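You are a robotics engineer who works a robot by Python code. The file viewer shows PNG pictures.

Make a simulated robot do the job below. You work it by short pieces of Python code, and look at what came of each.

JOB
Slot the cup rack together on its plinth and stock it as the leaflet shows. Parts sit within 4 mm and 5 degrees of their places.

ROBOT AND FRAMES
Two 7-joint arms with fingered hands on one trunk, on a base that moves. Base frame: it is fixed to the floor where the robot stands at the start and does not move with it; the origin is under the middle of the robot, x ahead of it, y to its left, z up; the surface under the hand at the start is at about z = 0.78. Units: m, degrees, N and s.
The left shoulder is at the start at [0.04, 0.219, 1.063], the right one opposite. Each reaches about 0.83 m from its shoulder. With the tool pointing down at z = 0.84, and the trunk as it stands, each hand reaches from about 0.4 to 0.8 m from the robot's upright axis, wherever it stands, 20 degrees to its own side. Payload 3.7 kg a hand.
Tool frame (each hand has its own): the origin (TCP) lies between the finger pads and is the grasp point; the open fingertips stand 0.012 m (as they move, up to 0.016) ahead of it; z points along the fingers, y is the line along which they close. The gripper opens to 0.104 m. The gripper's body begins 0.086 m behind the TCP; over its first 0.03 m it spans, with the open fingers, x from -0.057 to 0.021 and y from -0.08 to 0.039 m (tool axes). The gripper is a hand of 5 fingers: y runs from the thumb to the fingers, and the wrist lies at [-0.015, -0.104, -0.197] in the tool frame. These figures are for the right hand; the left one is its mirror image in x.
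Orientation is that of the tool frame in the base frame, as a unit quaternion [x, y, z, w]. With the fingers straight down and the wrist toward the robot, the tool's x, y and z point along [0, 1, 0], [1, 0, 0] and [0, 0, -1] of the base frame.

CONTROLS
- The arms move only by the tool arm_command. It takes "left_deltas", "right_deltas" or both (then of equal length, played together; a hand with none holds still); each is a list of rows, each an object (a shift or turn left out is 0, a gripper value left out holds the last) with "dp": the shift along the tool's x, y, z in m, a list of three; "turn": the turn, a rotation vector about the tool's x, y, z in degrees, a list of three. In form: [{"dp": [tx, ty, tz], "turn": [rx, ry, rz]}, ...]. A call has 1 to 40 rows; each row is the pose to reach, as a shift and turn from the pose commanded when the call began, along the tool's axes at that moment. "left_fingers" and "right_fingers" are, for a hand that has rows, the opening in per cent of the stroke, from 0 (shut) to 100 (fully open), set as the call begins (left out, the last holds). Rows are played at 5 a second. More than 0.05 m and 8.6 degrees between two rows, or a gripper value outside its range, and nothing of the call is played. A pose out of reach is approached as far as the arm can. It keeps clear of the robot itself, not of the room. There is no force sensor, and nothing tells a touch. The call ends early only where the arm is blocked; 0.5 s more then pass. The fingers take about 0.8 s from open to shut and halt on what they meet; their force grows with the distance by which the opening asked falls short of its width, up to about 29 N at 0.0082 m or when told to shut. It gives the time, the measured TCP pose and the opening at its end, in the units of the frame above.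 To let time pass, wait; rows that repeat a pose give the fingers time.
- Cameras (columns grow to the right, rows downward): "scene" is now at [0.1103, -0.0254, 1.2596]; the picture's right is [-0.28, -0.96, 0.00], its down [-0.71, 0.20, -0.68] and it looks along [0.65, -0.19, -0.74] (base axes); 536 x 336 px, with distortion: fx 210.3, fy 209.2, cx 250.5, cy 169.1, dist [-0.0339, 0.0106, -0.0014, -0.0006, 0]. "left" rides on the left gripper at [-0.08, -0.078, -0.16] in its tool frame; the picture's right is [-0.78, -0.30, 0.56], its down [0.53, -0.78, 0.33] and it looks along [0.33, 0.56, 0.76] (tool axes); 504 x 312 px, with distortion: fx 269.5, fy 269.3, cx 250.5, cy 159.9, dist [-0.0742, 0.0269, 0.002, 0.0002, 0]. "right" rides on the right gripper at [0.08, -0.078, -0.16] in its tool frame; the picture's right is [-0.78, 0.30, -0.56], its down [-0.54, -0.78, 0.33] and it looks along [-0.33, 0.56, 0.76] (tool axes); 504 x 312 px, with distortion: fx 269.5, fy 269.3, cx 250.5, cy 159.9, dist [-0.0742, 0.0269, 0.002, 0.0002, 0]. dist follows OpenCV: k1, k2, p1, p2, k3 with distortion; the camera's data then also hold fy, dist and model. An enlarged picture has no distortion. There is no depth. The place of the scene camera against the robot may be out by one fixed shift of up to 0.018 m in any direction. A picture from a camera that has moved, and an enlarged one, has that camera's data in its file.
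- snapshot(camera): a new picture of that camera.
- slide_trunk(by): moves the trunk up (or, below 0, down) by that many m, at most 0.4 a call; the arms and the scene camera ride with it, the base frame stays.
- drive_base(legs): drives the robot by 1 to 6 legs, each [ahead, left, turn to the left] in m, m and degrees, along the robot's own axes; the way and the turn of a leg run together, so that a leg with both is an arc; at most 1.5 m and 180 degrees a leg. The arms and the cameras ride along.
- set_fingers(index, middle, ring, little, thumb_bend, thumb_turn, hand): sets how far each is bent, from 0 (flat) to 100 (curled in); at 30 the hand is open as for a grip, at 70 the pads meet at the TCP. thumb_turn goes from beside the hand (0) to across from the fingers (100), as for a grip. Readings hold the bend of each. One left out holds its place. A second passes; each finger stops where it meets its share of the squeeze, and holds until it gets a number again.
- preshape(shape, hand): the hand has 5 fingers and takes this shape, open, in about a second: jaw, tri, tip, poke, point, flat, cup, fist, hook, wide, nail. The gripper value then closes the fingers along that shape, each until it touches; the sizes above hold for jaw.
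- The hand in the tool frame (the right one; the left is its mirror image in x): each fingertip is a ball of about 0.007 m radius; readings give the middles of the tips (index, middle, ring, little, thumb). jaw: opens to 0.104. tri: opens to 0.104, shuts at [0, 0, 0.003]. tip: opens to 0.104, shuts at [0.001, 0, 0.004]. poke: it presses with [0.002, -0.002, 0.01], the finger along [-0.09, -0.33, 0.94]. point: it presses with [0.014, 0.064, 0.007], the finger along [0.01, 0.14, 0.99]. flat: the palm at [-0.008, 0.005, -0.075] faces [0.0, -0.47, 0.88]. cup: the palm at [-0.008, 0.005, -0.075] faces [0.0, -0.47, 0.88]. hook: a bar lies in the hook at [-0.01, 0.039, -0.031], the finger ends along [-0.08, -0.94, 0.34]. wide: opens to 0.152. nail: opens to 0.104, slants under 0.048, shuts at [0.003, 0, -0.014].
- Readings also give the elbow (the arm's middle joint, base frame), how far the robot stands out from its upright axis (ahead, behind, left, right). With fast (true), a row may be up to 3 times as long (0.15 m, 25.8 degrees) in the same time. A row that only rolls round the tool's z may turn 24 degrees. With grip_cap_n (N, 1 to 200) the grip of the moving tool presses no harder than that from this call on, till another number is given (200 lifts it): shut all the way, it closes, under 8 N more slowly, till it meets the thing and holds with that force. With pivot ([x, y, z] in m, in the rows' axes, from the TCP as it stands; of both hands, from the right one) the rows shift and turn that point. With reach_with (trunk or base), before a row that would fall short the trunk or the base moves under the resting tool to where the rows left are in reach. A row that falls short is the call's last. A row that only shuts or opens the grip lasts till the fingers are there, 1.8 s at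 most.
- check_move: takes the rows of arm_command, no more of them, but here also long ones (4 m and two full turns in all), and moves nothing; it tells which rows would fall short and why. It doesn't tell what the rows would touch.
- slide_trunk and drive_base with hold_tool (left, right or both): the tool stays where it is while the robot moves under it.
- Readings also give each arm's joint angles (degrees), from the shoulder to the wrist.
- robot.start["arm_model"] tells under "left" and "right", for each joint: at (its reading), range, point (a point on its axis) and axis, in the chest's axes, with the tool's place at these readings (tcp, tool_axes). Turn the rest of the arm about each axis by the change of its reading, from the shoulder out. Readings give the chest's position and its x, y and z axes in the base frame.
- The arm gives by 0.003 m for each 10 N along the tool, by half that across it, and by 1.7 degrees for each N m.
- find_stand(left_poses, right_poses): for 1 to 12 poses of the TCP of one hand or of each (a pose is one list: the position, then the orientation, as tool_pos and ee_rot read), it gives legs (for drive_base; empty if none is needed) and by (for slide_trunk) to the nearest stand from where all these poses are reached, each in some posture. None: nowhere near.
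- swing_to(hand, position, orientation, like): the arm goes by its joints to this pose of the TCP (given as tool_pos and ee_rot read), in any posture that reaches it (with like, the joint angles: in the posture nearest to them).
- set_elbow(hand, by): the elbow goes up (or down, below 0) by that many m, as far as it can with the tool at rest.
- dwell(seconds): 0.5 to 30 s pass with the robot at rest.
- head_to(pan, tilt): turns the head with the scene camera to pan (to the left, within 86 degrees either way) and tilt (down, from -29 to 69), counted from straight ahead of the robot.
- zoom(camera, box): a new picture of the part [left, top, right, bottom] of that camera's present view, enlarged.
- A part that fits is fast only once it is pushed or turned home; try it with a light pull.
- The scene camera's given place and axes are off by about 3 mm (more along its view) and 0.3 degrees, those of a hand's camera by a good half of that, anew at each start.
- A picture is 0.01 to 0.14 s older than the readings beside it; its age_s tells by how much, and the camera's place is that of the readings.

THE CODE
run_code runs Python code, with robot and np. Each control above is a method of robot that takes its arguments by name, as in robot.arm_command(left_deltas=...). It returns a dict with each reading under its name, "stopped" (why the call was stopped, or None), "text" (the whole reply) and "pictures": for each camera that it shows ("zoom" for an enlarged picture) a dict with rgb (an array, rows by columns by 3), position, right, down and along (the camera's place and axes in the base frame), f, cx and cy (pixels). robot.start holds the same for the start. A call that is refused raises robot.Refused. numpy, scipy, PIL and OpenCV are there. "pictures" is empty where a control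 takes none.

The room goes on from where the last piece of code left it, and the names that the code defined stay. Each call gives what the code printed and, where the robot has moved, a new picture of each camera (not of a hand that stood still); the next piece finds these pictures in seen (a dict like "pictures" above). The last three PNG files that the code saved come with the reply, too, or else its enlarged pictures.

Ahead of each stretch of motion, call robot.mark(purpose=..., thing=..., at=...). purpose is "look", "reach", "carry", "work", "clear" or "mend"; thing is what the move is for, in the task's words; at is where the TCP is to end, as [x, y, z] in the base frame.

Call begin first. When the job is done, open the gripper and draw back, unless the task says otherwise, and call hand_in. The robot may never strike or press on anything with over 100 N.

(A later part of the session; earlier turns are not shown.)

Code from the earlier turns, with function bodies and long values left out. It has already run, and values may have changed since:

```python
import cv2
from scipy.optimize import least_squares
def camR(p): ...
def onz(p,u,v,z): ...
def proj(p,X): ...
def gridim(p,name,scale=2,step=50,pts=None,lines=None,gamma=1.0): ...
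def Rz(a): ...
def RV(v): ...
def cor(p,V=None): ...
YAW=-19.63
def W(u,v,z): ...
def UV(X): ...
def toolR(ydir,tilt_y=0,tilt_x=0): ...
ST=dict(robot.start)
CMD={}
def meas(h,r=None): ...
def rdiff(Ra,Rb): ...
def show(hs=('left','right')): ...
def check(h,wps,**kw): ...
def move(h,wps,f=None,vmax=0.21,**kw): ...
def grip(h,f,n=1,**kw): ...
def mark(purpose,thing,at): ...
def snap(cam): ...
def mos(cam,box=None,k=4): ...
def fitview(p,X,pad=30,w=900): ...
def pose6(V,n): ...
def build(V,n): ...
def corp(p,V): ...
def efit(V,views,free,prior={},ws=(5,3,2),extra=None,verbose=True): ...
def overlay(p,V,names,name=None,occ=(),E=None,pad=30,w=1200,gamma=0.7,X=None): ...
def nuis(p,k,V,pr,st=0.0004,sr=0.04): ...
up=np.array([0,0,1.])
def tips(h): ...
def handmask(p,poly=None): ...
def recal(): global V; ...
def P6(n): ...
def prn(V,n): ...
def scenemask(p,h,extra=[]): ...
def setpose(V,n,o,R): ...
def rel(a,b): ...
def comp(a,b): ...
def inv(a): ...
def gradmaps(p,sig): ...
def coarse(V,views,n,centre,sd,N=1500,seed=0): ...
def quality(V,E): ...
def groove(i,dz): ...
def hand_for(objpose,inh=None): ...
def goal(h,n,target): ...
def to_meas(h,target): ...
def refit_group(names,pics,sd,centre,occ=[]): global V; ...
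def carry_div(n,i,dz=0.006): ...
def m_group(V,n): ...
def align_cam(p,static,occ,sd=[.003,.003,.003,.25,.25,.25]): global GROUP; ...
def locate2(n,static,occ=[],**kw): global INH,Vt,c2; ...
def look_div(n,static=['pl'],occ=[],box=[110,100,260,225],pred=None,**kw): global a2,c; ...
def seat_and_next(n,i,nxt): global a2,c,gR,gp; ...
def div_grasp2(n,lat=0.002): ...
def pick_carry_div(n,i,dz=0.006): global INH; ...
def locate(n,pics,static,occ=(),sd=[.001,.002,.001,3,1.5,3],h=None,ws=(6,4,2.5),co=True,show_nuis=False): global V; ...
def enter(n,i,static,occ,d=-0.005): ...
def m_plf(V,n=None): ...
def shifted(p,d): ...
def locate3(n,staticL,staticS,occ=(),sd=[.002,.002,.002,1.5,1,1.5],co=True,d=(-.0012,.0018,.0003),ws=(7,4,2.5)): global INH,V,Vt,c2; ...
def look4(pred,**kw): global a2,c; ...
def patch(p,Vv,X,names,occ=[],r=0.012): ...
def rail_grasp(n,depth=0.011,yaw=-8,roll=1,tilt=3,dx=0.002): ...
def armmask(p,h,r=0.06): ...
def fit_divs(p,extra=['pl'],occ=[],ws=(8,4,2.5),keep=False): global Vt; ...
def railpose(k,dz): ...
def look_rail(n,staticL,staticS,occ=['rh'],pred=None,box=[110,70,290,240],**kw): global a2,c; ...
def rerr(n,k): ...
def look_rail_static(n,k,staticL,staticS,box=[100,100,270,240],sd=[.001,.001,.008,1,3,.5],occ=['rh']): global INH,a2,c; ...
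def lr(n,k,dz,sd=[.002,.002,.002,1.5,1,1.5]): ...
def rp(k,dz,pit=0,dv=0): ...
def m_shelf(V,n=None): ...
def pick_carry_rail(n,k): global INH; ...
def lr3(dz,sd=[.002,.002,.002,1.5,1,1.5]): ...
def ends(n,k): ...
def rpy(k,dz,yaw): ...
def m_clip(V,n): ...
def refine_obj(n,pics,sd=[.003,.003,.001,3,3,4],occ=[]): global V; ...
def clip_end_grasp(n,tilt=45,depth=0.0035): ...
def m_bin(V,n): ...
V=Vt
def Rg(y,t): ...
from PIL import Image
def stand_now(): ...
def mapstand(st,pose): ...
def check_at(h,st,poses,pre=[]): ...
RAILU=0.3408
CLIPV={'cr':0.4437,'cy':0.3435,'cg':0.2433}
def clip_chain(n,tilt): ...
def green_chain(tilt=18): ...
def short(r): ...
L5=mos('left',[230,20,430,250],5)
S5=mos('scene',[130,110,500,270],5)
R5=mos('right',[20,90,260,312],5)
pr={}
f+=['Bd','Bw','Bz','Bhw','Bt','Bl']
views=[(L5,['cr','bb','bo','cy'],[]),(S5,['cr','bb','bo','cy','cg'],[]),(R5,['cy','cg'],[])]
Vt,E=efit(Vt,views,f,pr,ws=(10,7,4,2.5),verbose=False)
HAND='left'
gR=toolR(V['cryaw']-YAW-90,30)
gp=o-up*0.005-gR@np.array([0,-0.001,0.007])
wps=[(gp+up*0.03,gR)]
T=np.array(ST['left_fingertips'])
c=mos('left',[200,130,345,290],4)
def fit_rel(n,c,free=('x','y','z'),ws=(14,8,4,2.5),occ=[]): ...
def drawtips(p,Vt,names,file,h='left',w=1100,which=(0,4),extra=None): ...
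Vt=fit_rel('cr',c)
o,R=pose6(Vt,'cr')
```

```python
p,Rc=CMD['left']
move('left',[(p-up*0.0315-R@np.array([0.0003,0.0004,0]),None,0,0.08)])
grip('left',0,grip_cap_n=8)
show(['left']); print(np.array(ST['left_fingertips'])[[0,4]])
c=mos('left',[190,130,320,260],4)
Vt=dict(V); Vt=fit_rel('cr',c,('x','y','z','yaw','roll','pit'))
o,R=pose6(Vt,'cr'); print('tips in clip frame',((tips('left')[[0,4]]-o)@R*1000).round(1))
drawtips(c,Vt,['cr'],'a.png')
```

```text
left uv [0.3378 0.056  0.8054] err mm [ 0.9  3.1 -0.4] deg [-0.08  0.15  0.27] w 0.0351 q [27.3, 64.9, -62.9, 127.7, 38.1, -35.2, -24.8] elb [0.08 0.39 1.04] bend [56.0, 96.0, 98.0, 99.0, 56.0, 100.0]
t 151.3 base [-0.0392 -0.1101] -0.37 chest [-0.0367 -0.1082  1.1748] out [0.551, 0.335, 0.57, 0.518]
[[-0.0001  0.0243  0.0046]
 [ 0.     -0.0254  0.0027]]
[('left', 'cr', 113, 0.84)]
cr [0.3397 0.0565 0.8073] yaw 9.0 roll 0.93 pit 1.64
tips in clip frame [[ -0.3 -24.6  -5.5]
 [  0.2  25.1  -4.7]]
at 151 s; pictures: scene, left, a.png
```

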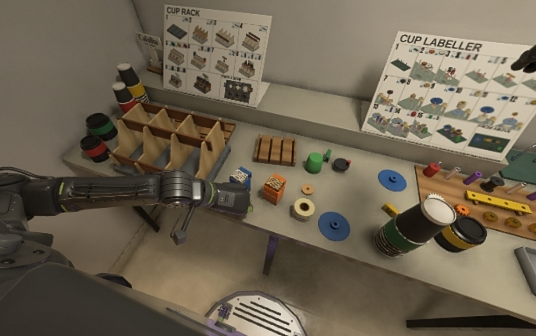

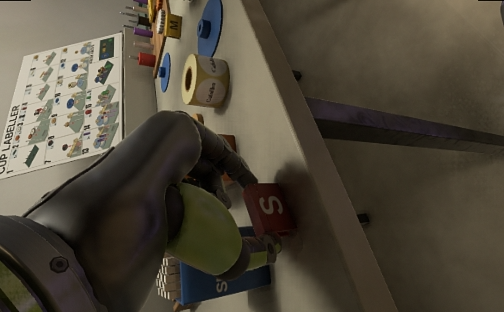

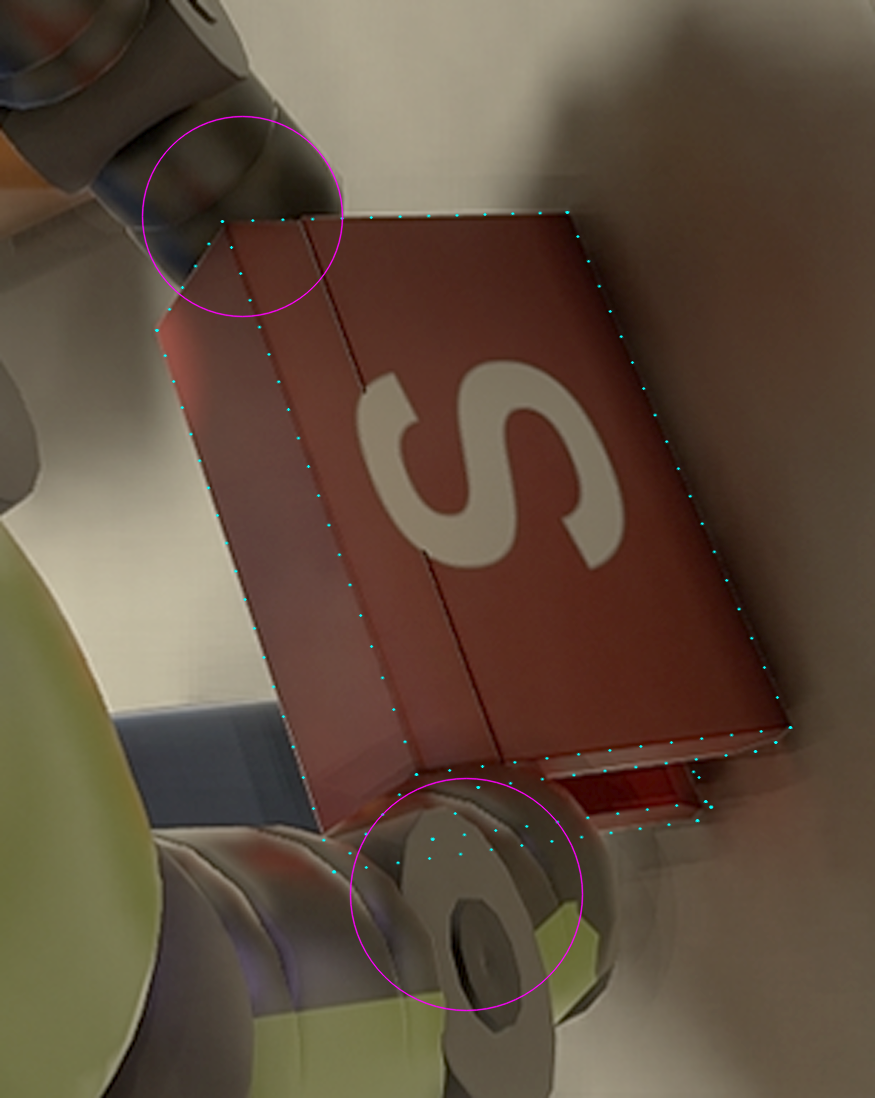

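```python
setpose(V,'cr',*pose6(Vt,'cr')); INH=rel(meas('left'),pose6(V,'cr'))
RY=Rz(V['pyaw'])
def clip_target(n,dz): return (W(RAILU,CLIPV[n],0.8598+V['Ct']+dz),RY)
p,Rc=CMD['left']; g=goal('left','cr',clip_target('cr',0.028))
wps=[(p+up*0.115+W(-0.006,0,0),None,0.05,0.16),(g[0]+up*0.025,g[1],0.022),(g[0],g[1],0,0.08)]
r=check('left',wps)
if 'every row' in r['text']:
    mark('carry','red clip',g[0]); move('left',wps); show(['left'])
    setpose(V,'cr',*comp(meas('left'),INH))
    c=mos('left',[170,60,400,312],4); 
    b=proj(cor(snap('scene')),W(RAILU,CLIPV['cr'],0.87))[0]; print(b)
    a2=mos('scene',[b[0]-44,b[1]-28,b[0]+44,b[1]+28],6)
    overlay(c,V,['cr','r1','d1','d2'],'a.png',w=1100); overlay(a2,V,['cr','r1','d1','d2'],'b.png',w=1000)
```

```text
17 every row is in reach
left fingertips at the last pose, as now bent (base frame): [[0.46, 0.28, 0.889], [0.451, 0.315, 0.941], [0.46, 0.314, 0.957], [0.467, 0.313, 0.967], [0.478, 0.327, 0.89]]
left uv [0.3391 0.4429 0.8929] err mm [1.2 2.5 1. ] deg [0.15 0.01 0.3 ] w 0.0339 q [46.7, 93.6, -72.3, 72.4, 153.1, -67.1, -146.9] elb [0.01 0.43 1.18] bend [57.0, 100.0, 100.0, 100.0, 56.0, 100.0]
t 155.7 base [-0.0392 -0.1101] -0.37 chest [-0.0364 -0.1077  1.1759] out [0.551, 0.335, 0.724, 0.517]
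[122.753  155.1477]
at 156 s; pictures: scene, left, a.png, b.png
```

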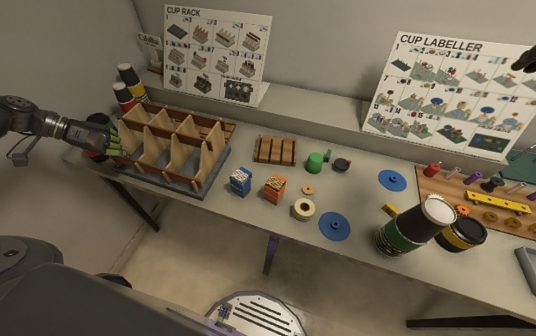

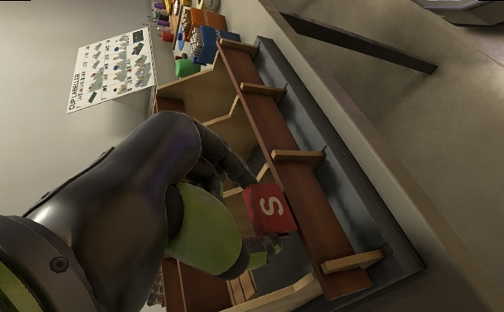

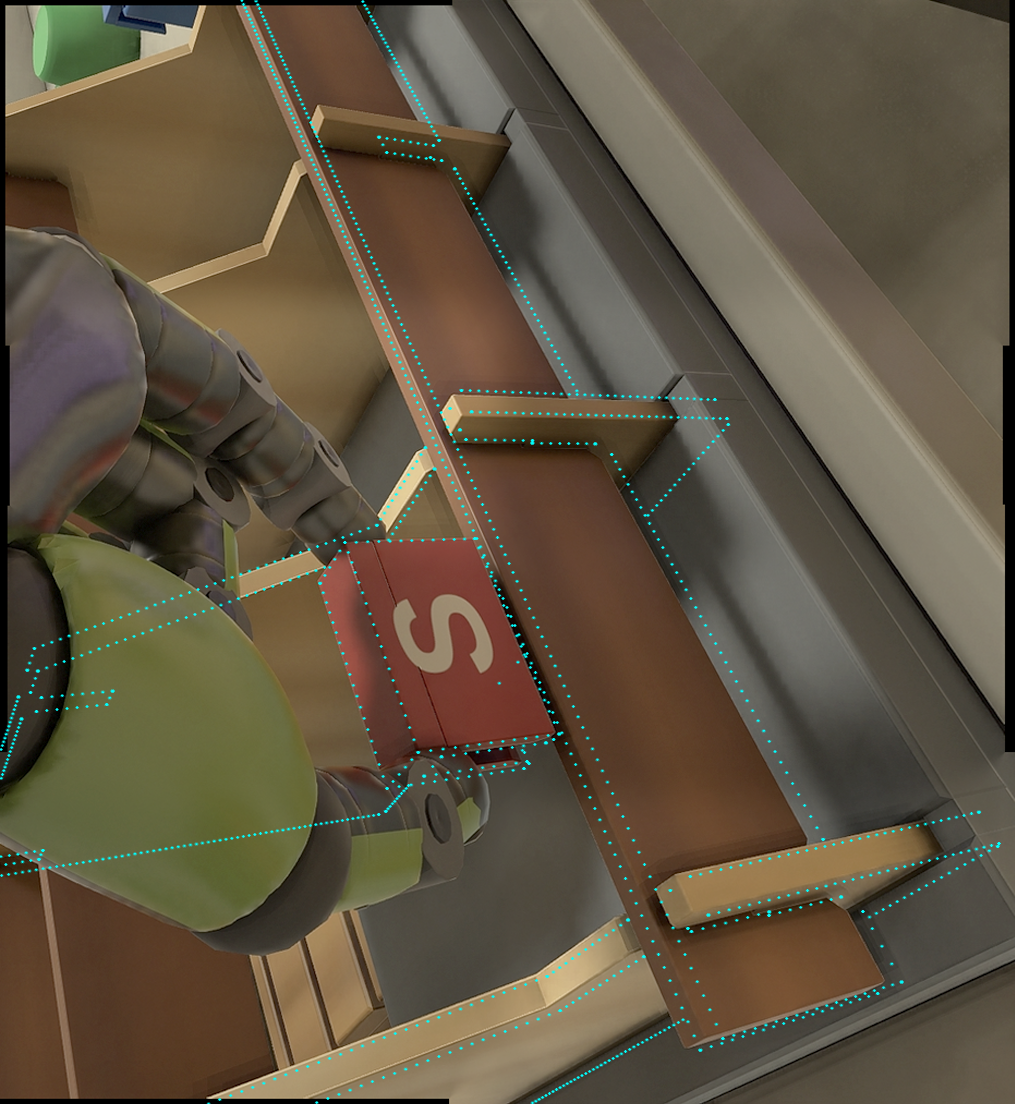

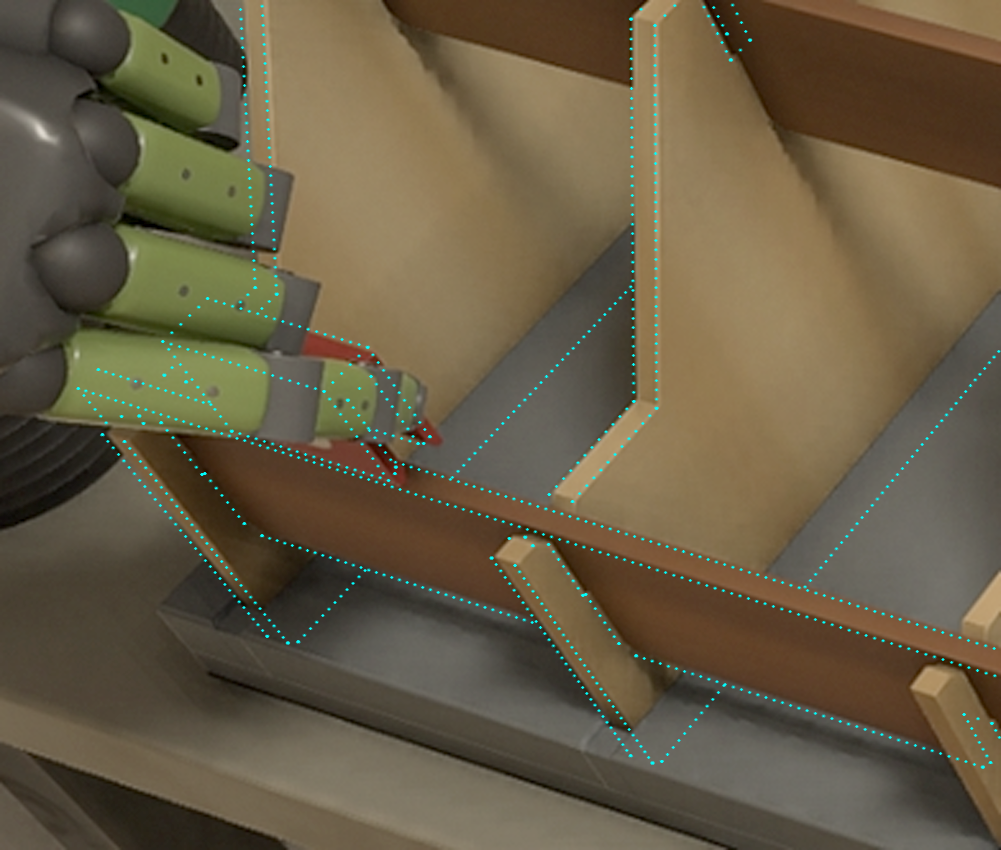

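```python
TIPMASK=[(-50,215),(100,148),(165,108),(197,112),(231,146),(259,180),(244,190),(248,232),(283,234),(284,260),(240,275),(165,283),(150,330),(-50,330)]
def locate4(n,c,a2,statics,occ=('pl',),ws=(14,9,6,4,2.5),st=0.002,free=None,upd_=True,files=('a.png','b.png'),extra_views=[]):
    global Vt,INH
    Vt=dict(V); pr={}; f=[]
    ps=[p for p in [c,a2]+list(extra_views) if p is not None]
    for i,p in enumerate(ps): f+=nuis(p,'t%d'%i,Vt,pr,st,0.15)
    oc=[k for k in occ if k not in statics]
    Vt,E=efit(Vt,[(p,list(statics),oc+([n] if n else [])) for p in ps],f,pr,ws=ws[:-1],verbose=False)
    if n:
        # the held part rides with the hand camera
        A=(cor(c)['position'],camR(cor(c))); B=(corp(c,Vt)['position'],camR(corp(c,Vt)))
        setpose(Vt,n,*comp(B,rel(A,pose6(V,n))))
        f+=P6(n) if free is None else [n+a for a in free]
    for s in statics:
        if s not in('pl','plf','shelf'):
            f+=P6(s); pr.update({s+k:(V[s+k],0.0003) for k in 'xyz'}); pr.update({s+'yaw':(V[s+'yaw'],0.1),s+'roll':(V[s+'roll'],0.2),s+'pit':(V[s+'pit'],0.05)})
    nm=([n] if n else [])+list(statics)
    Vt,E=efit(Vt,[(p,nm,oc) for p in ps],f,pr,ws=ws[-3:],verbose=False)
    print(quality(Vt,E))
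    for p in ps: print(p['cam'],'shift',(UV(corp(p,Vt)['position']-cor(p)['position'])*1000).round(1),rdiff(camR(corp(p,Vt)),camR(cor(p))).round(2))
    if n:
        prn(Vt,n)
        if upd_: setpose(V,n,*pose6(Vt,n))
    for p,fl in zip(ps,files): overlay(p,Vt,nm,fl,oc,w=1000)
handmask(c,TIPMASK)
def smask(p,h,pts,r):
    q=cor(p); P_,R_=meas(h); sx=1 if h=='left' else -1
    sph=np.r_[np.eye(3),-np.eye(3)]
    X=np.concatenate([(np.array(a)*[sx,1,1])@R_.T+P_+sph*rr for a,rr in zip(pts,r)])
    return cv2.convexHull(proj(q,X).astype(np.float32))[:,0]
def tipmask_scene(p,h='left'):
    T=np.array(ST[h+'_fingertips'])*[1 if h=='left' else -1,1,1]
    p['mask']=[smask(p,h,[T[0],(-0.008,0.045,-0.04),(-0.012,0.03,-0.08)],[.009,.011,.012]),
               smask(p,h,[T[4],(0,-0.05,-0.04),(0,-0.05,-0.1)],[.011,.014,.02]),
               smask(p,h,[(0.01,0.03,-0.035),(0.045,0.025,-0.05),(-0.01,0.03,-0.08),(0.045,0.02,-0.09),(0.015,-0.104,-0.197)],[.012,.012,.014,.014,.045])]
    return p
tipmask_scene(a2)
locate4('cr',c,a2,['r1','d1','d2','d3'])
print('rail',UV(pose6(Vt,'r1')[0]),Vt['r1yaw']-90-YAW)
```

```text
[('left', 'cr', 86, 0.74), ('left', 'r1', 171, 0.94), ('left', 'd1', 122, 0.9), ('left', 'd2', 68, 0.87), ('left', 'd3', 77, 0.97), ('scene', 'cr', 12, 0.08), ('scene', 'r1', 53, 0.98), ('scene', 'd1', 20, 0.9), ('scene', 'd2', 62, 0.76), ('scene', 'd3', 16, 0.94)]
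left shift [-2.4  1.2 -0.6] [ 0.01 -0.03 -0.06]
scene shift [-0.3  0.1  0. ] [0.   0.02 0.02]
cr [0.3387 0.4436 0.8942] yaw -0.48 roll -0.35 pit -1.79
rail [0.341  0.3436 0.8598] 0.06615447462246848
at 156 s; pictures: a.png, b.png
```

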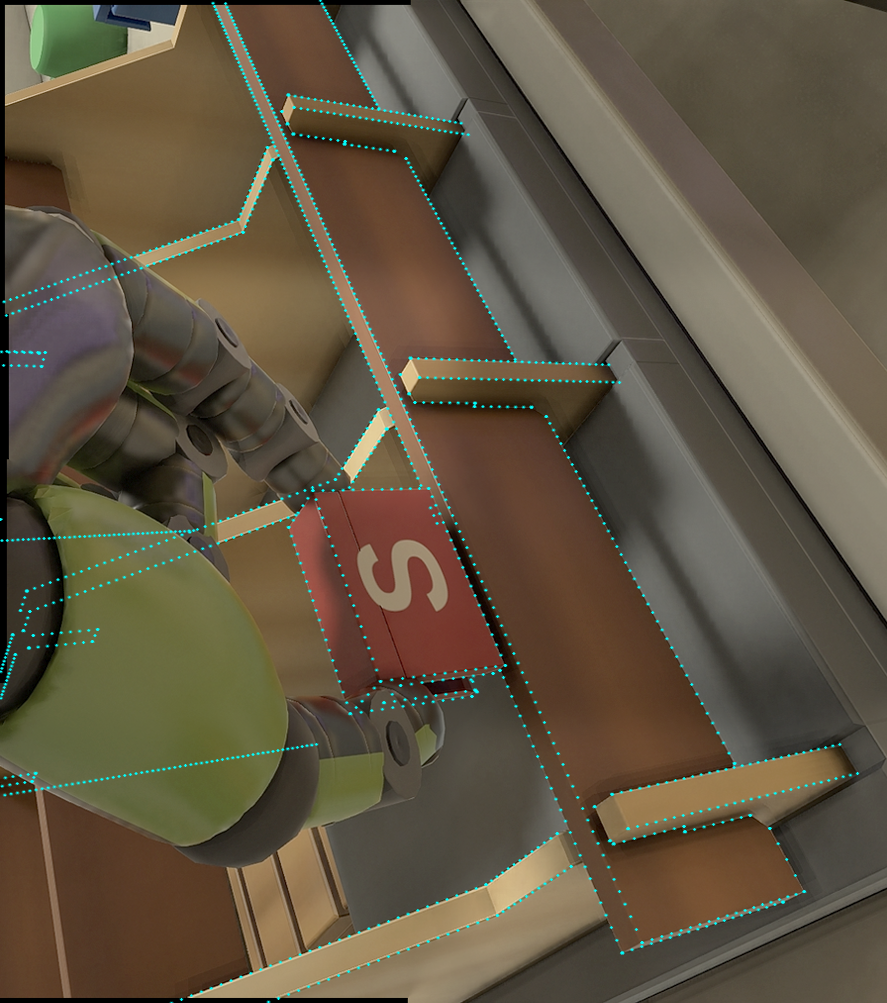

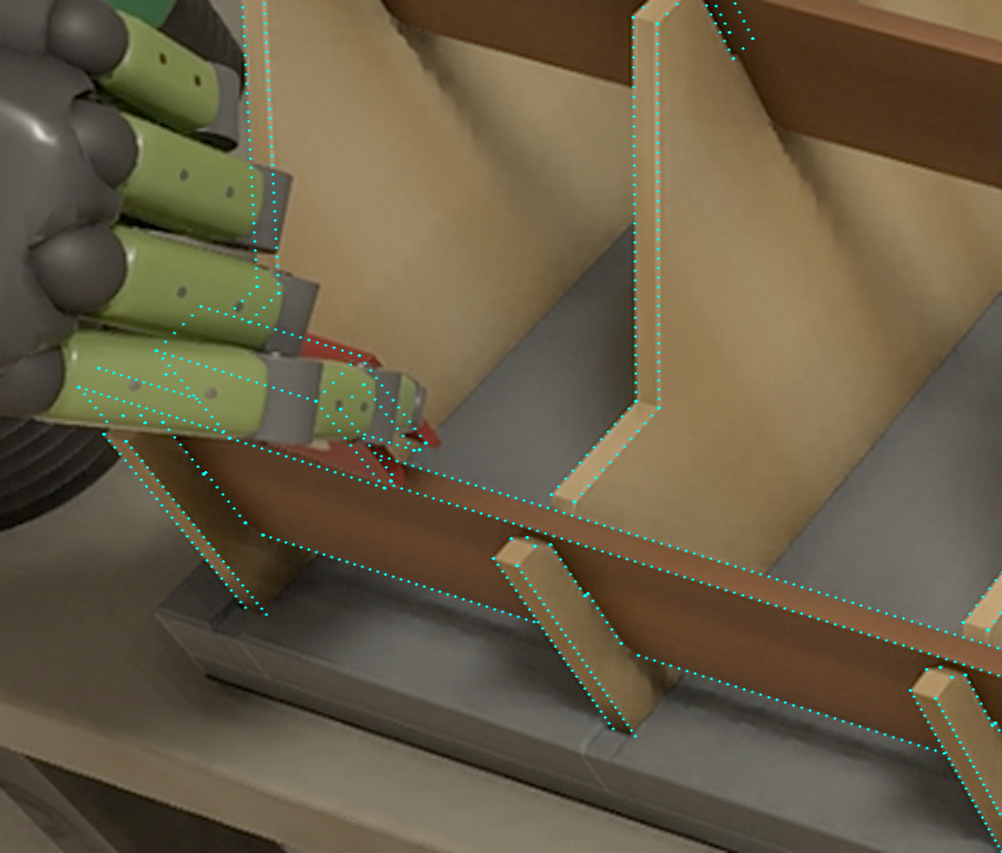

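```python
q=corp(a2,Vt); o,R=pose6(Vt,'cr'); X=build(Vt,'cr')['A']
v=fitview(q,X,14,1000); gridim(v,'a.png',scale=1,gamma=0.7); print(v['rgb'].shape)
w=V['Cw']/2;Lh=V['Cl']/2;Hh=V['Chb']
CP={'fbr':(-w,-Lh,-Hh),'bbr':(w,-Lh,-Hh),'btr':(w,-Lh,0),'ftr':(-w,-Lh,0)}
for k,a in CP.items(): print(k,proj(v,o+R@np.array(a)).round(0))
print('px per mm u,v,z',[(proj(v,o+W(*d))-proj(v,o)).round(1) for d in np.eye(3)*0.001])
```

```text
(738, 1001, 3)
fbr [[780. 638.]]
bbr [[901. 507.]]
btr [[706. 251.]]
ftr [[579. 384.]]
px per mm u,v,z [array([[ 10.3, -10.1]]), array([[-11.8,  -3.6]]), array([[ -7.4, -10. ]])]
at 156 s; pictures: a.png
```

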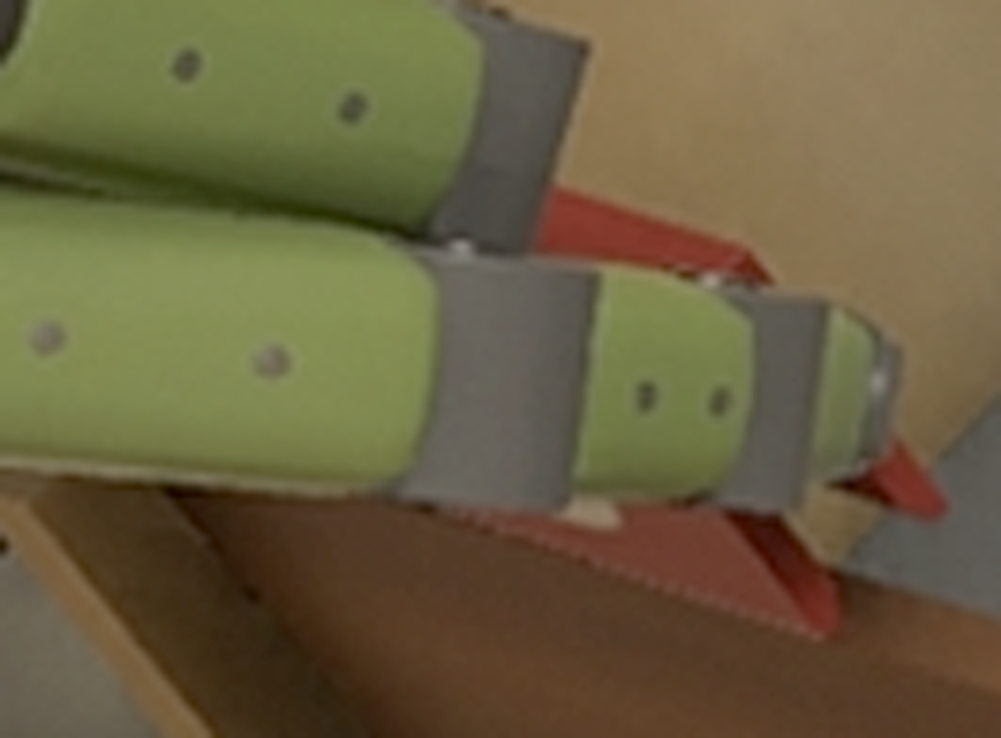

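```python
obs={'fbr':(826,640),'bbr':(947,510),'btr':(748,249)}
v0=v
def extra(Vx):
    o,R=pose6(Vx,'cr'); w=Vx['Cw']/2;Lh=Vx['Cl']/2;Hh=Vx['Chb']
    CP={'fbr':(-w,-Lh,-Hh),'bbr':(w,-Lh,-Hh),'btr':(w,-Lh,0)}
    return np.concatenate([(proj(v0,o+R@np.array(CP[k]))[0]-obs[k])/8 for k in obs]*6+[[(Vx['Chb']-Vx['Chf'])*1e4]])
V2=dict(Vt); cam=corp(c,Vt)['position']; o,R=pose6(V2,'cr'); setpose(V2,'cr',cam+(o-cam)*1.014,R)
for k in ['Cw','Cl','Chb','Chf','Cg','Ct']: V2[k]*=1.014
V2,E=efit(V2,[(c,['cr'],[])],P6('cr')+['Cw','Cl','Chb','Chf'],{},ws=(4,3,2),extra=extra,verbose=False)
print(quality(V2,E),extra(V2)[:6].round(2)); prn(V2,'cr'); print({k:round(V2[k],5) for k in ['Cw','Cl','Chb','Chf','Cg','Ct']})
o,R=pose6(V2,'cr'); print('bottom',UV(o+R@[0,0,-V2['Chb']]))
overlay(c,V2,['cr'],'a.png',w=1000)
```

```text
[('left', 'cr', 85, 0.79)] [-0.07  0.04  0.19 -0.35 -0.14 -0.21]
cr [0.3408 0.4425 0.893 ] yaw -1.35 roll -0.75 pit -2.27
{'Cw': np.float64(0.01288), 'Cl': np.float64(0.04035), 'Chb': np.float64(0.02793), 'Chf': np.float64(0.02793), 'Cg': np.float64(0.00692), 'Ct': np.float64(0.00576)}
bottom [0.3418 0.4421 0.8651]
at 156 s; pictures: a.png
```

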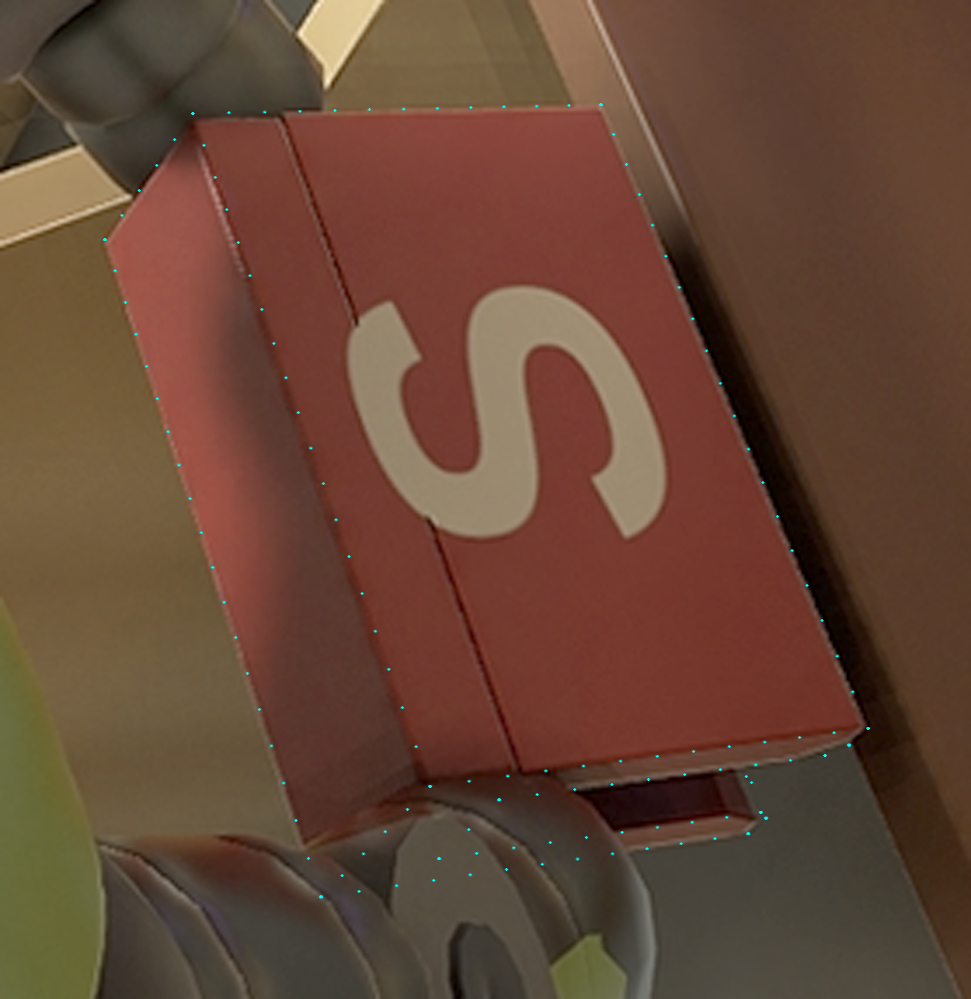

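```python
for k in ['Cw','Cl','Chb','Chf','Cg','Ct']: V[k]=V2[k]
V['Cl']=0.0402;V['Chb']=V['Chf']=0.0277
o,R=pose6(V2,'cr'); R=RV(rdiff(R,RY)*0.8)@RY; setpose(V,'cr',o,R)
g1=goal('left','cr',(W(0.341,0.4437,0.8905),RY)); g2=goal('left','cr',(W(0.341,0.4437,0.8762),RY))
mark('carry','red clip',g2[0])
o_before=pose6(V,'cr'); m0=meas('left')
move('left',[(g1[0],g1[1],0.002,0.03),(g2[0],g2[1],0,0.025)]); show(['left'])
INH=rel(m0,o_before); setpose(V,'cr',*comp(meas('left'),INH))
c=handmask(mos('left',[190,100,380,312],4),TIPMASK)
locate4('cr',c,None,['r1','d1','d2'])
```

```text
left uv [0.3388 0.4443 0.8763] err mm [0.7 2.7 1.1] deg [0.01 0.14 0.22] w 0.0339 q [45.9, 92.1, -72.6, 71.4, 151.8, -66.0, -145.5] elb [0.01 0.43 1.18] bend [57.0, 100.0, 100.0, 100.0, 56.0, 100.0]
t 157.2 base [-0.0392 -0.11  ] -0.37 chest [-0.0364 -0.1077  1.1759] out [0.551, 0.335, 0.722, 0.517]
[('left', 'cr', 28, 0.89), ('left', 'r1', 137, 0.93), ('left', 'd1', 120, 0.84), ('left', 'd2', 60, 0.9)]
left shift [-2.1  1.3 -0.8] [ 0.06 -0.06  0.01]
cr [0.3374 0.4463 0.8761] yaw -0.49 roll -0.92 pit 0.96
at 157 s; pictures: scene, left, a.png
```

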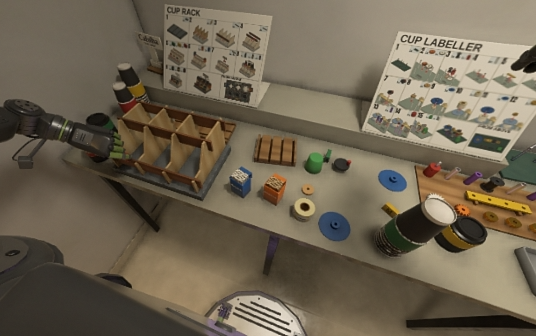

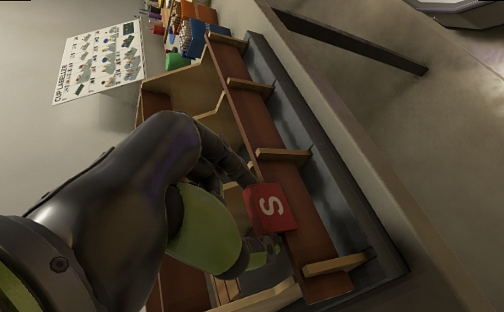

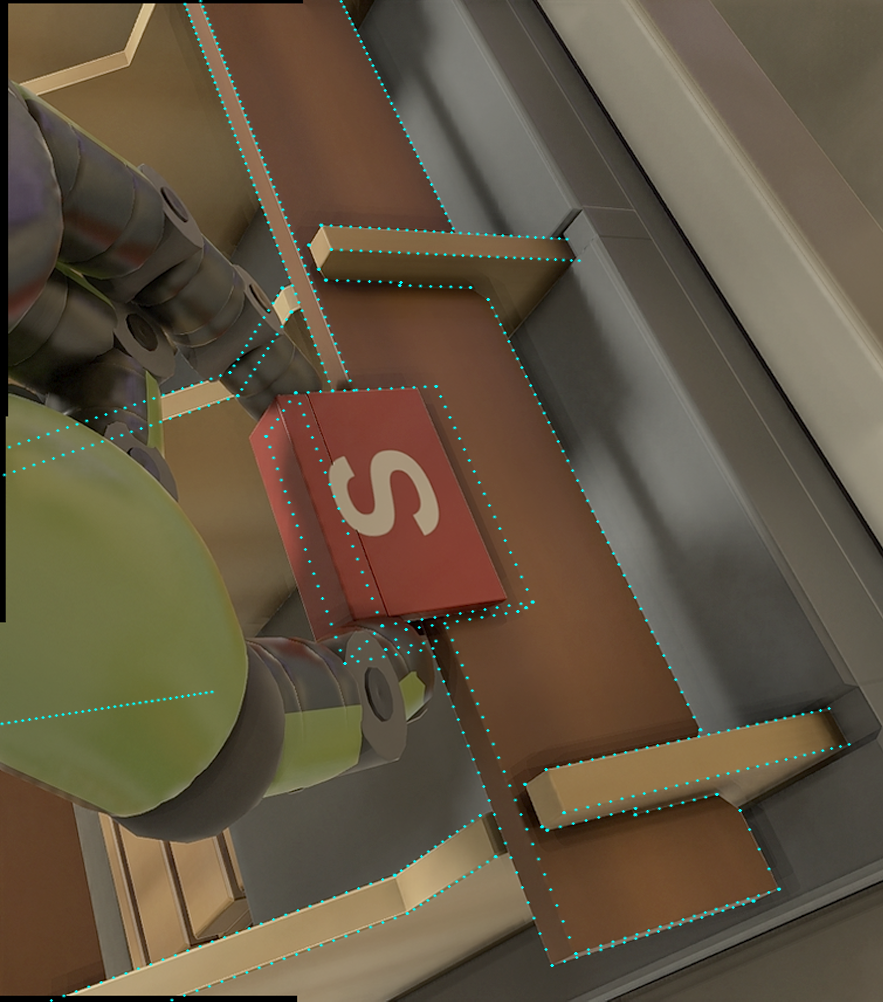

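```python
def set_inh(n,c,Vx):
    global INH
    A=(cor(c)['position'],camR(cor(c))); B=(corp(c,Vx)['position'],camR(corp(c,Vx)))
    INH=rel(meas(HAND),comp(A,rel(B,pose6(Vx,n))))
def szoom(X,hw=44,k=6):
    b=proj(cor(snap('scene')),X)[0]; return mos('scene',[b[0]-hw,b[1]-hw*.63,b[0]+hw,b[1]+hw*.63],k)
a2=tipmask_scene(szoom(W(RAILU,CLIPV['cr'],0.86)))
setpose(V,'cr',W(0.341+0.0021,0.4437-0.0013,0.877),RY)
locate4('cr',c,a2,['r1','d1','d2'],files=('a.png','b.png'))
```

```text
[('left', 'cr', 83, 0.8), ('left', 'r1', 136, 0.94), ('left', 'd1', 120, 0.82), ('left', 'd2', 60, 0.92), ('scene', 'cr', 10, 1.0), ('scene', 'r1', 53, 0.96), ('scene', 'd1', 16, 0.88), ('scene', 'd2', 58, 0.78)]
left shift [-1.9  1.3 -0.9] [ 0.06 -0.05  0.02]
scene shift [-0.4  0.3 -0.2] [ 0.01 -0.    0.  ]
cr [0.3414 0.4435 0.8772] yaw 0.38 roll 0.11 pit 1.92
at 157 s; pictures: a.png, b.png
```

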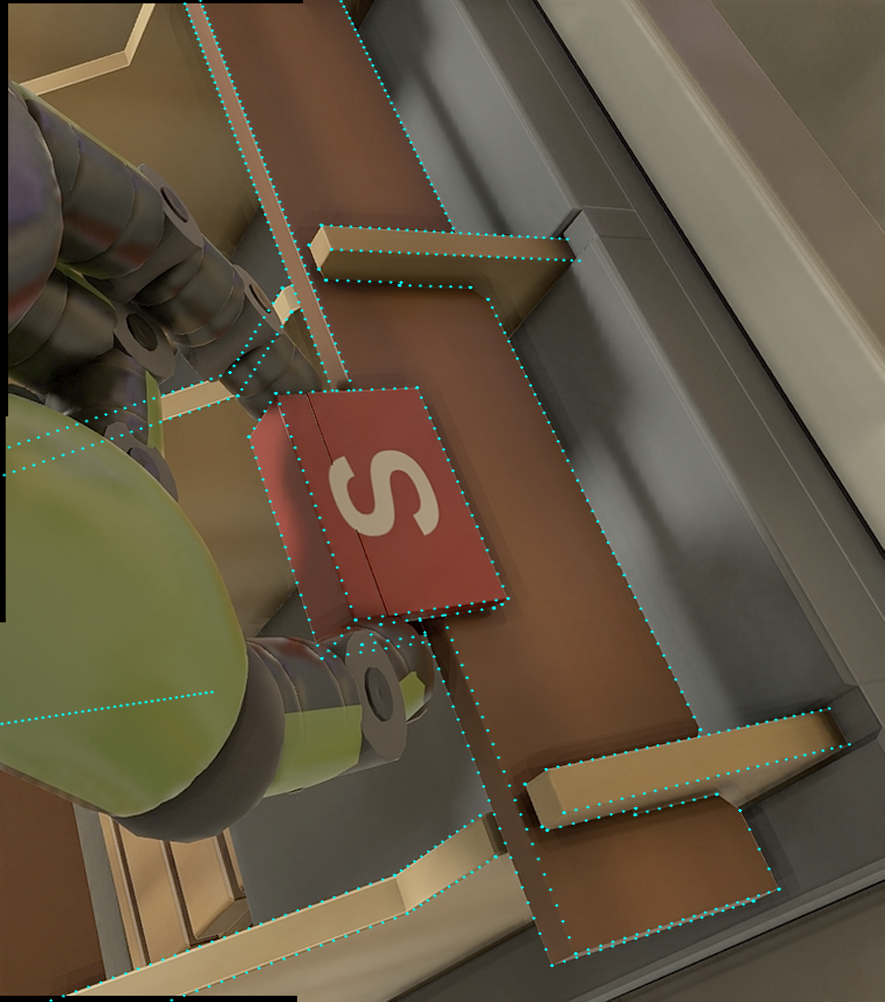

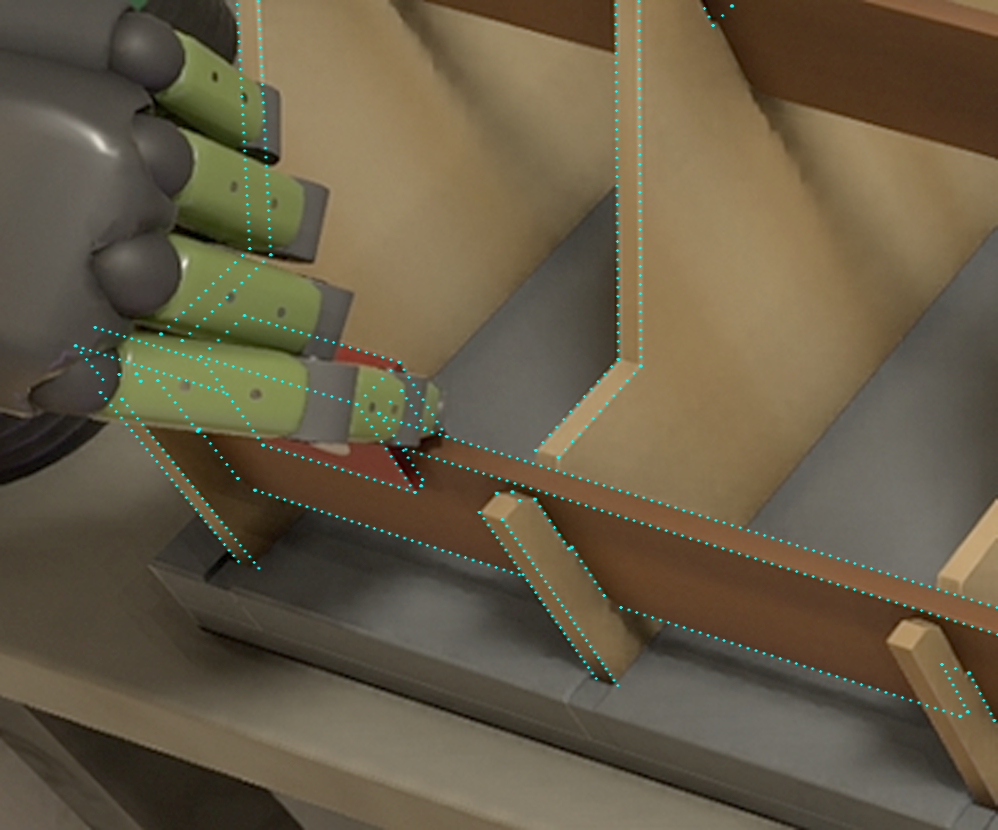

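```python
mark('clear','red clip',CMD['left'][0])
grip('left',47); show(['left'])
c=handmask(mos('left',[190,100,380,312],4),TIPMASK)
setpose(V,'cr',W(0.341+0.0021,0.4437-0.0013,0.8665),RY)
locate4('cr',c,None,['r1','d1','d2'])
```

```text
left uv [0.3389 0.4442 0.8764] err mm [0.7 2.6 1.2] deg [0.01 0.14 0.22] w 0.0492 q [45.9, 92.1, -72.6, 71.5, 151.8, -66.0, -145.5] elb [0.01 0.43 1.18] bend [51.0, 93.0, 96.0, 98.0, 52.0, 100.0]
t 158.5 base [-0.0392 -0.1101] -0.37 chest [-0.0364 -0.1077  1.1759] out [0.551, 0.335, 0.722, 0.517]
[('left', 'cr', 86, 0.87), ('left', 'r1', 138, 0.91), ('left', 'd1', 119, 0.83), ('left', 'd2', 59, 0.88)]
left shift [-2.2  1.4 -0.6] [ 0.06 -0.02  0.02]
cr [0.3385 0.4449 0.8674] yaw -1.58 roll -0.85 pit 0.21
at 159 s; pictures: scene, left, a.png
```

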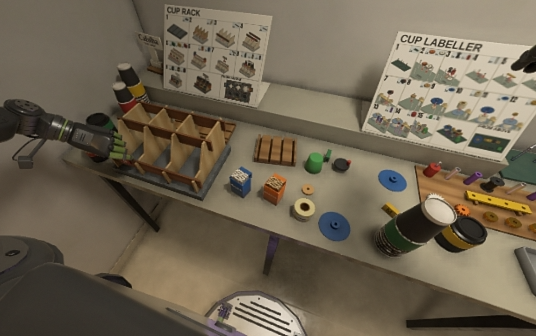

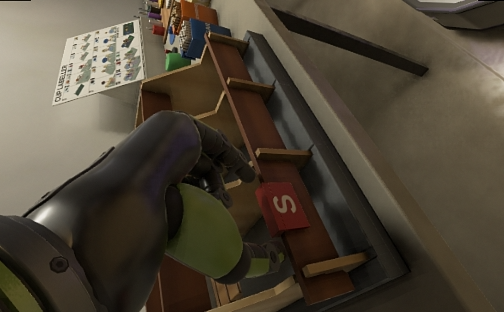

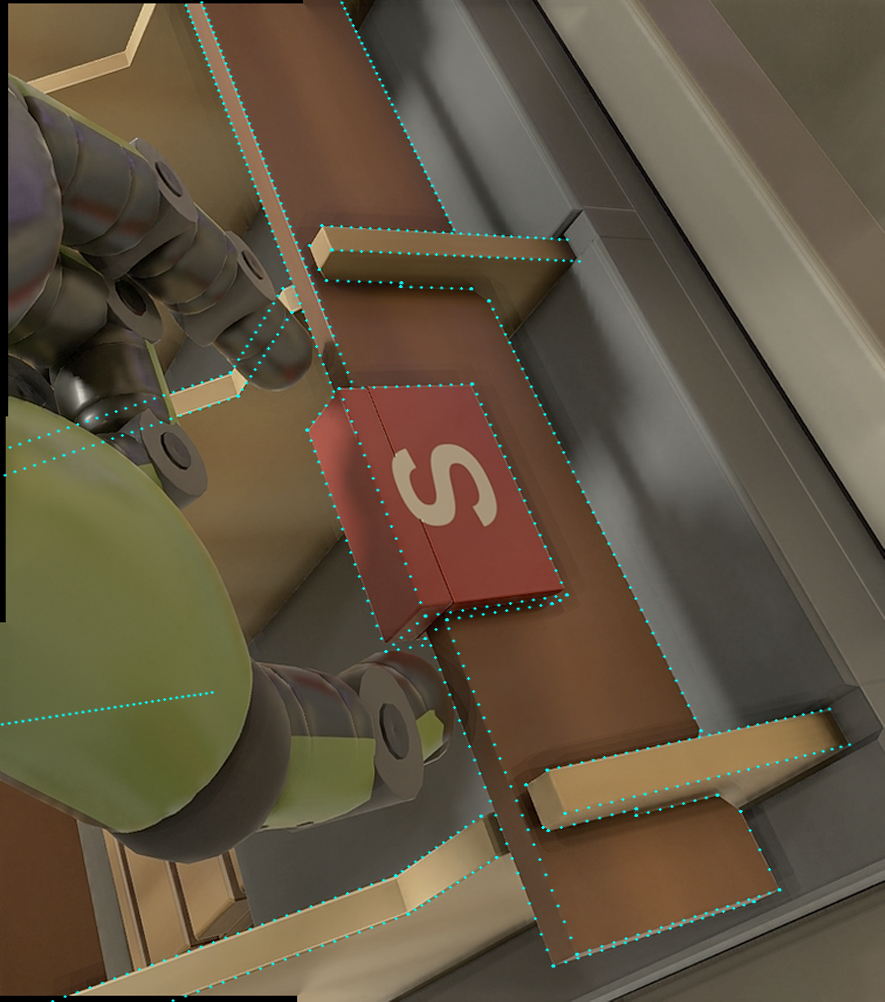

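```python
setpose(V,'cr',W(0.3408,0.4437,0.8656),RY)
S6=mos('scene',[365,180,500,270],5); R6=mos('right',[60,205,250,312],5)
gridim(S6,'a.png',scale=1.5,gamma=0.7); gridim(R6,'b.png',scale=1.2,gamma=0.7); print(S6['rgb'].shape,R6['rgb'].shape)
```

```text
(443, 673, 3) (534, 943, 3)
at 159 s; pictures: a.png, b.png
```

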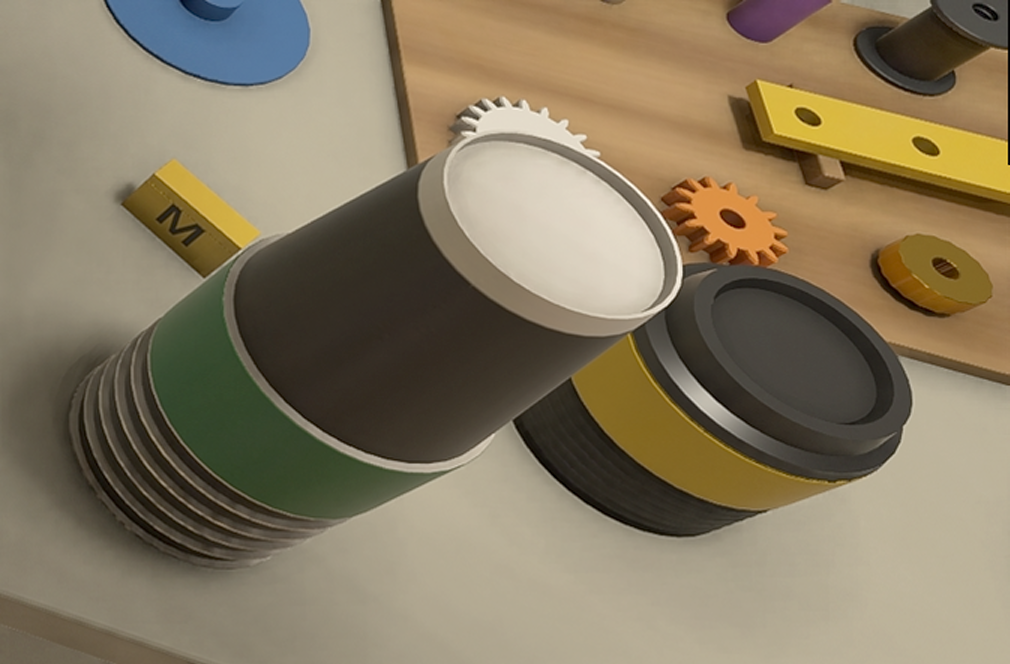

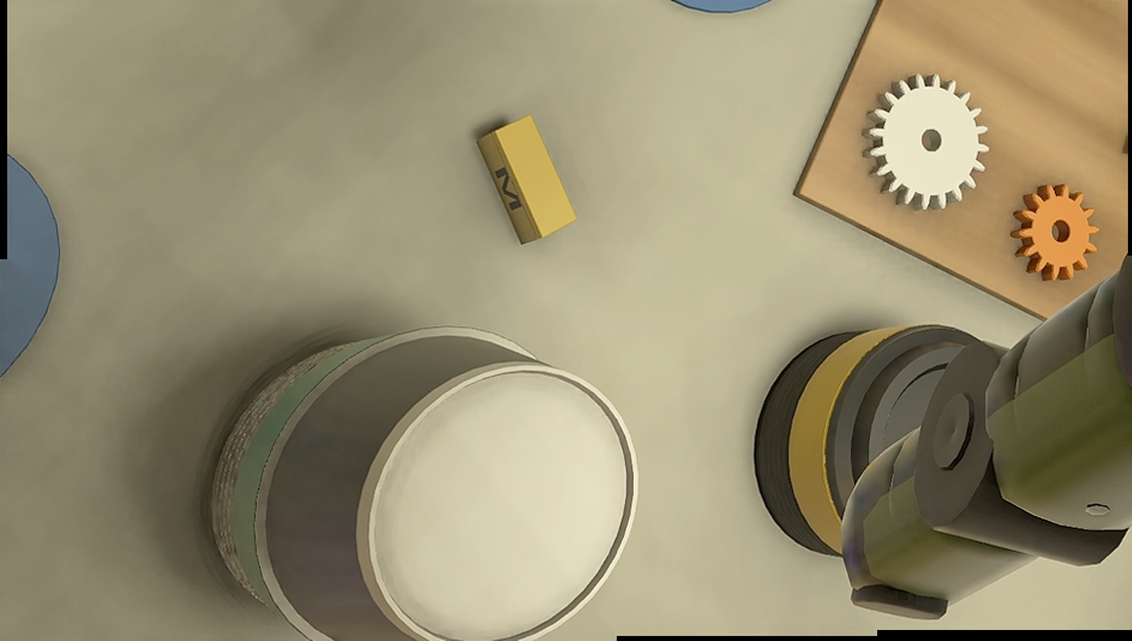

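```python
def circ_fit(data,x0,zr0,fixz={}):
    "data: list of (picture, circle key, pixel points); upright surface of revolution"
    keys=list(zr0); 
    def res(x):
        out=[]
        for p,k,pts in data:
            i=keys.index(k); z,r=x[2+2*i],x[3+2*i]
            out+=[np.linalg.norm(onz(p,u,v,z)[:2]-x[:2])-r for u,v in pts]
        for k,z in fixz.items(): out.append((x[2+2*keys.index(k)]-z)*10)
        return np.array(out)
    s=least_squares(res,list(x0[:2])+[a for k in keys for a in zr0[k]],loss='soft_l1',f_scale=0.0005)
    print('centre',UV([*s.x[:2],0])[:2].round(4),{k:(round(s.x[2+2*i],4),round(s.x[3+2*i],4)) for i,k in enumerate(keys)},'rms',np.sqrt(np.mean(s.fun**2)).round(4)); return s.x
def sc(pts,s): return [((u+.5)/s-.5,(v+.5)/s-.5) for u,v in pts]
qs,qr=cor(S6),cor(R6)
x=circ_fit([(qs,'top',sc([(443,170),(470,135),(520,133),(600,163),(660,215),(683,270),(665,305),(610,316),(540,291),(470,233)],1.5)),
 (qr,'top',sc([(369,520),(398,437),(470,374),(530,363),(600,390),(637,470),(617,560),(560,622),(377,580)],1.2)),
 (qs,'bt',sc([(230,270),(224,320),(250,385),(310,441),(380,468),(440,472),(480,456)],1.5)),
 (qr,'bt',sc([(255,520),(273,440),(330,372),(390,337),(450,326),(262,590)],1.2)),
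 (qs,'bb',sc([(155,325),(152,375),(185,450),(250,502),(330,520)],1.5)),
 (qr,'bb',sc([(235,500),(255,425),(300,374),(243,575)],1.2)),
 (qs,'bot',sc([(69,420),(88,480),(140,536),(215,567),(260,562)],1.5)),
 (qr,'bot',sc([(210,510),(232,430),(290,365),(220,565)],1.2))],W(0.373,-0.367,0),{'top':(0.99,0.03),'bt':(0.88,0.04),'bb':(0.83,0.04),'bot':(0.781,0.04)},{'bot':0.7805})
x=circ_fit([(qs,'bt',sc([(632,335),(660,390),(720,445),(790,477),(845,481)],1.5)),(qr,'bt',sc([(826,450),(838,390),(870,345),(915,326),(832,510)],1.2)),
 (qs,'bb',sc([(572,380),(610,440),(680,490),(760,511)],1.5)),(qr,'bb',sc([(790,450),(805,390),(850,342),(800,510),(830,545)],1.2)),
 (qs,'bot',sc([(514,420),(550,475),(610,520),(690,536)],1.5)),(qr,'bot',sc([(754,455),(770,390),(820,339),(770,515),(815,551)],1.2)),
 (qs,'top',sc([(695,310),(720,273),(770,267),(850,305),(900,365),(911,405),(890,436),(840,439),(760,405),(710,355)],1.5))],W(0.43,-0.55,0),{'top':(0.86,0.03),'bt':(0.84,0.04),'bb':(0.81,0.04),'bot':(0.781,0.04)},{'bot':0.7795})
```

```text
centre [ 0.3748 -0.3702] {'top': (np.float64(0.978), np.float64(0.0284)), 'bt': (np.float64(0.8857), np.float64(0.04)), 'bb': (np.float64(0.8388), np.float64(0.0405)), 'bot': (np.float64(0.7805), np.float64(0.0404))} rms 0.0006
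centre [ 0.4424 -0.5292] {'top': (np.float64(0.8598), np.float64(0.031)), 'bt': (np.float64(0.842), np.float64(0.0387)), 'bb': (np.float64(0.8105), np.float64(0.038)), 'bot': (np.float64(0.7795), np.float64(0.039))} rms 0.0006
at 159 s; pictures: none, as the robot has not moved
```

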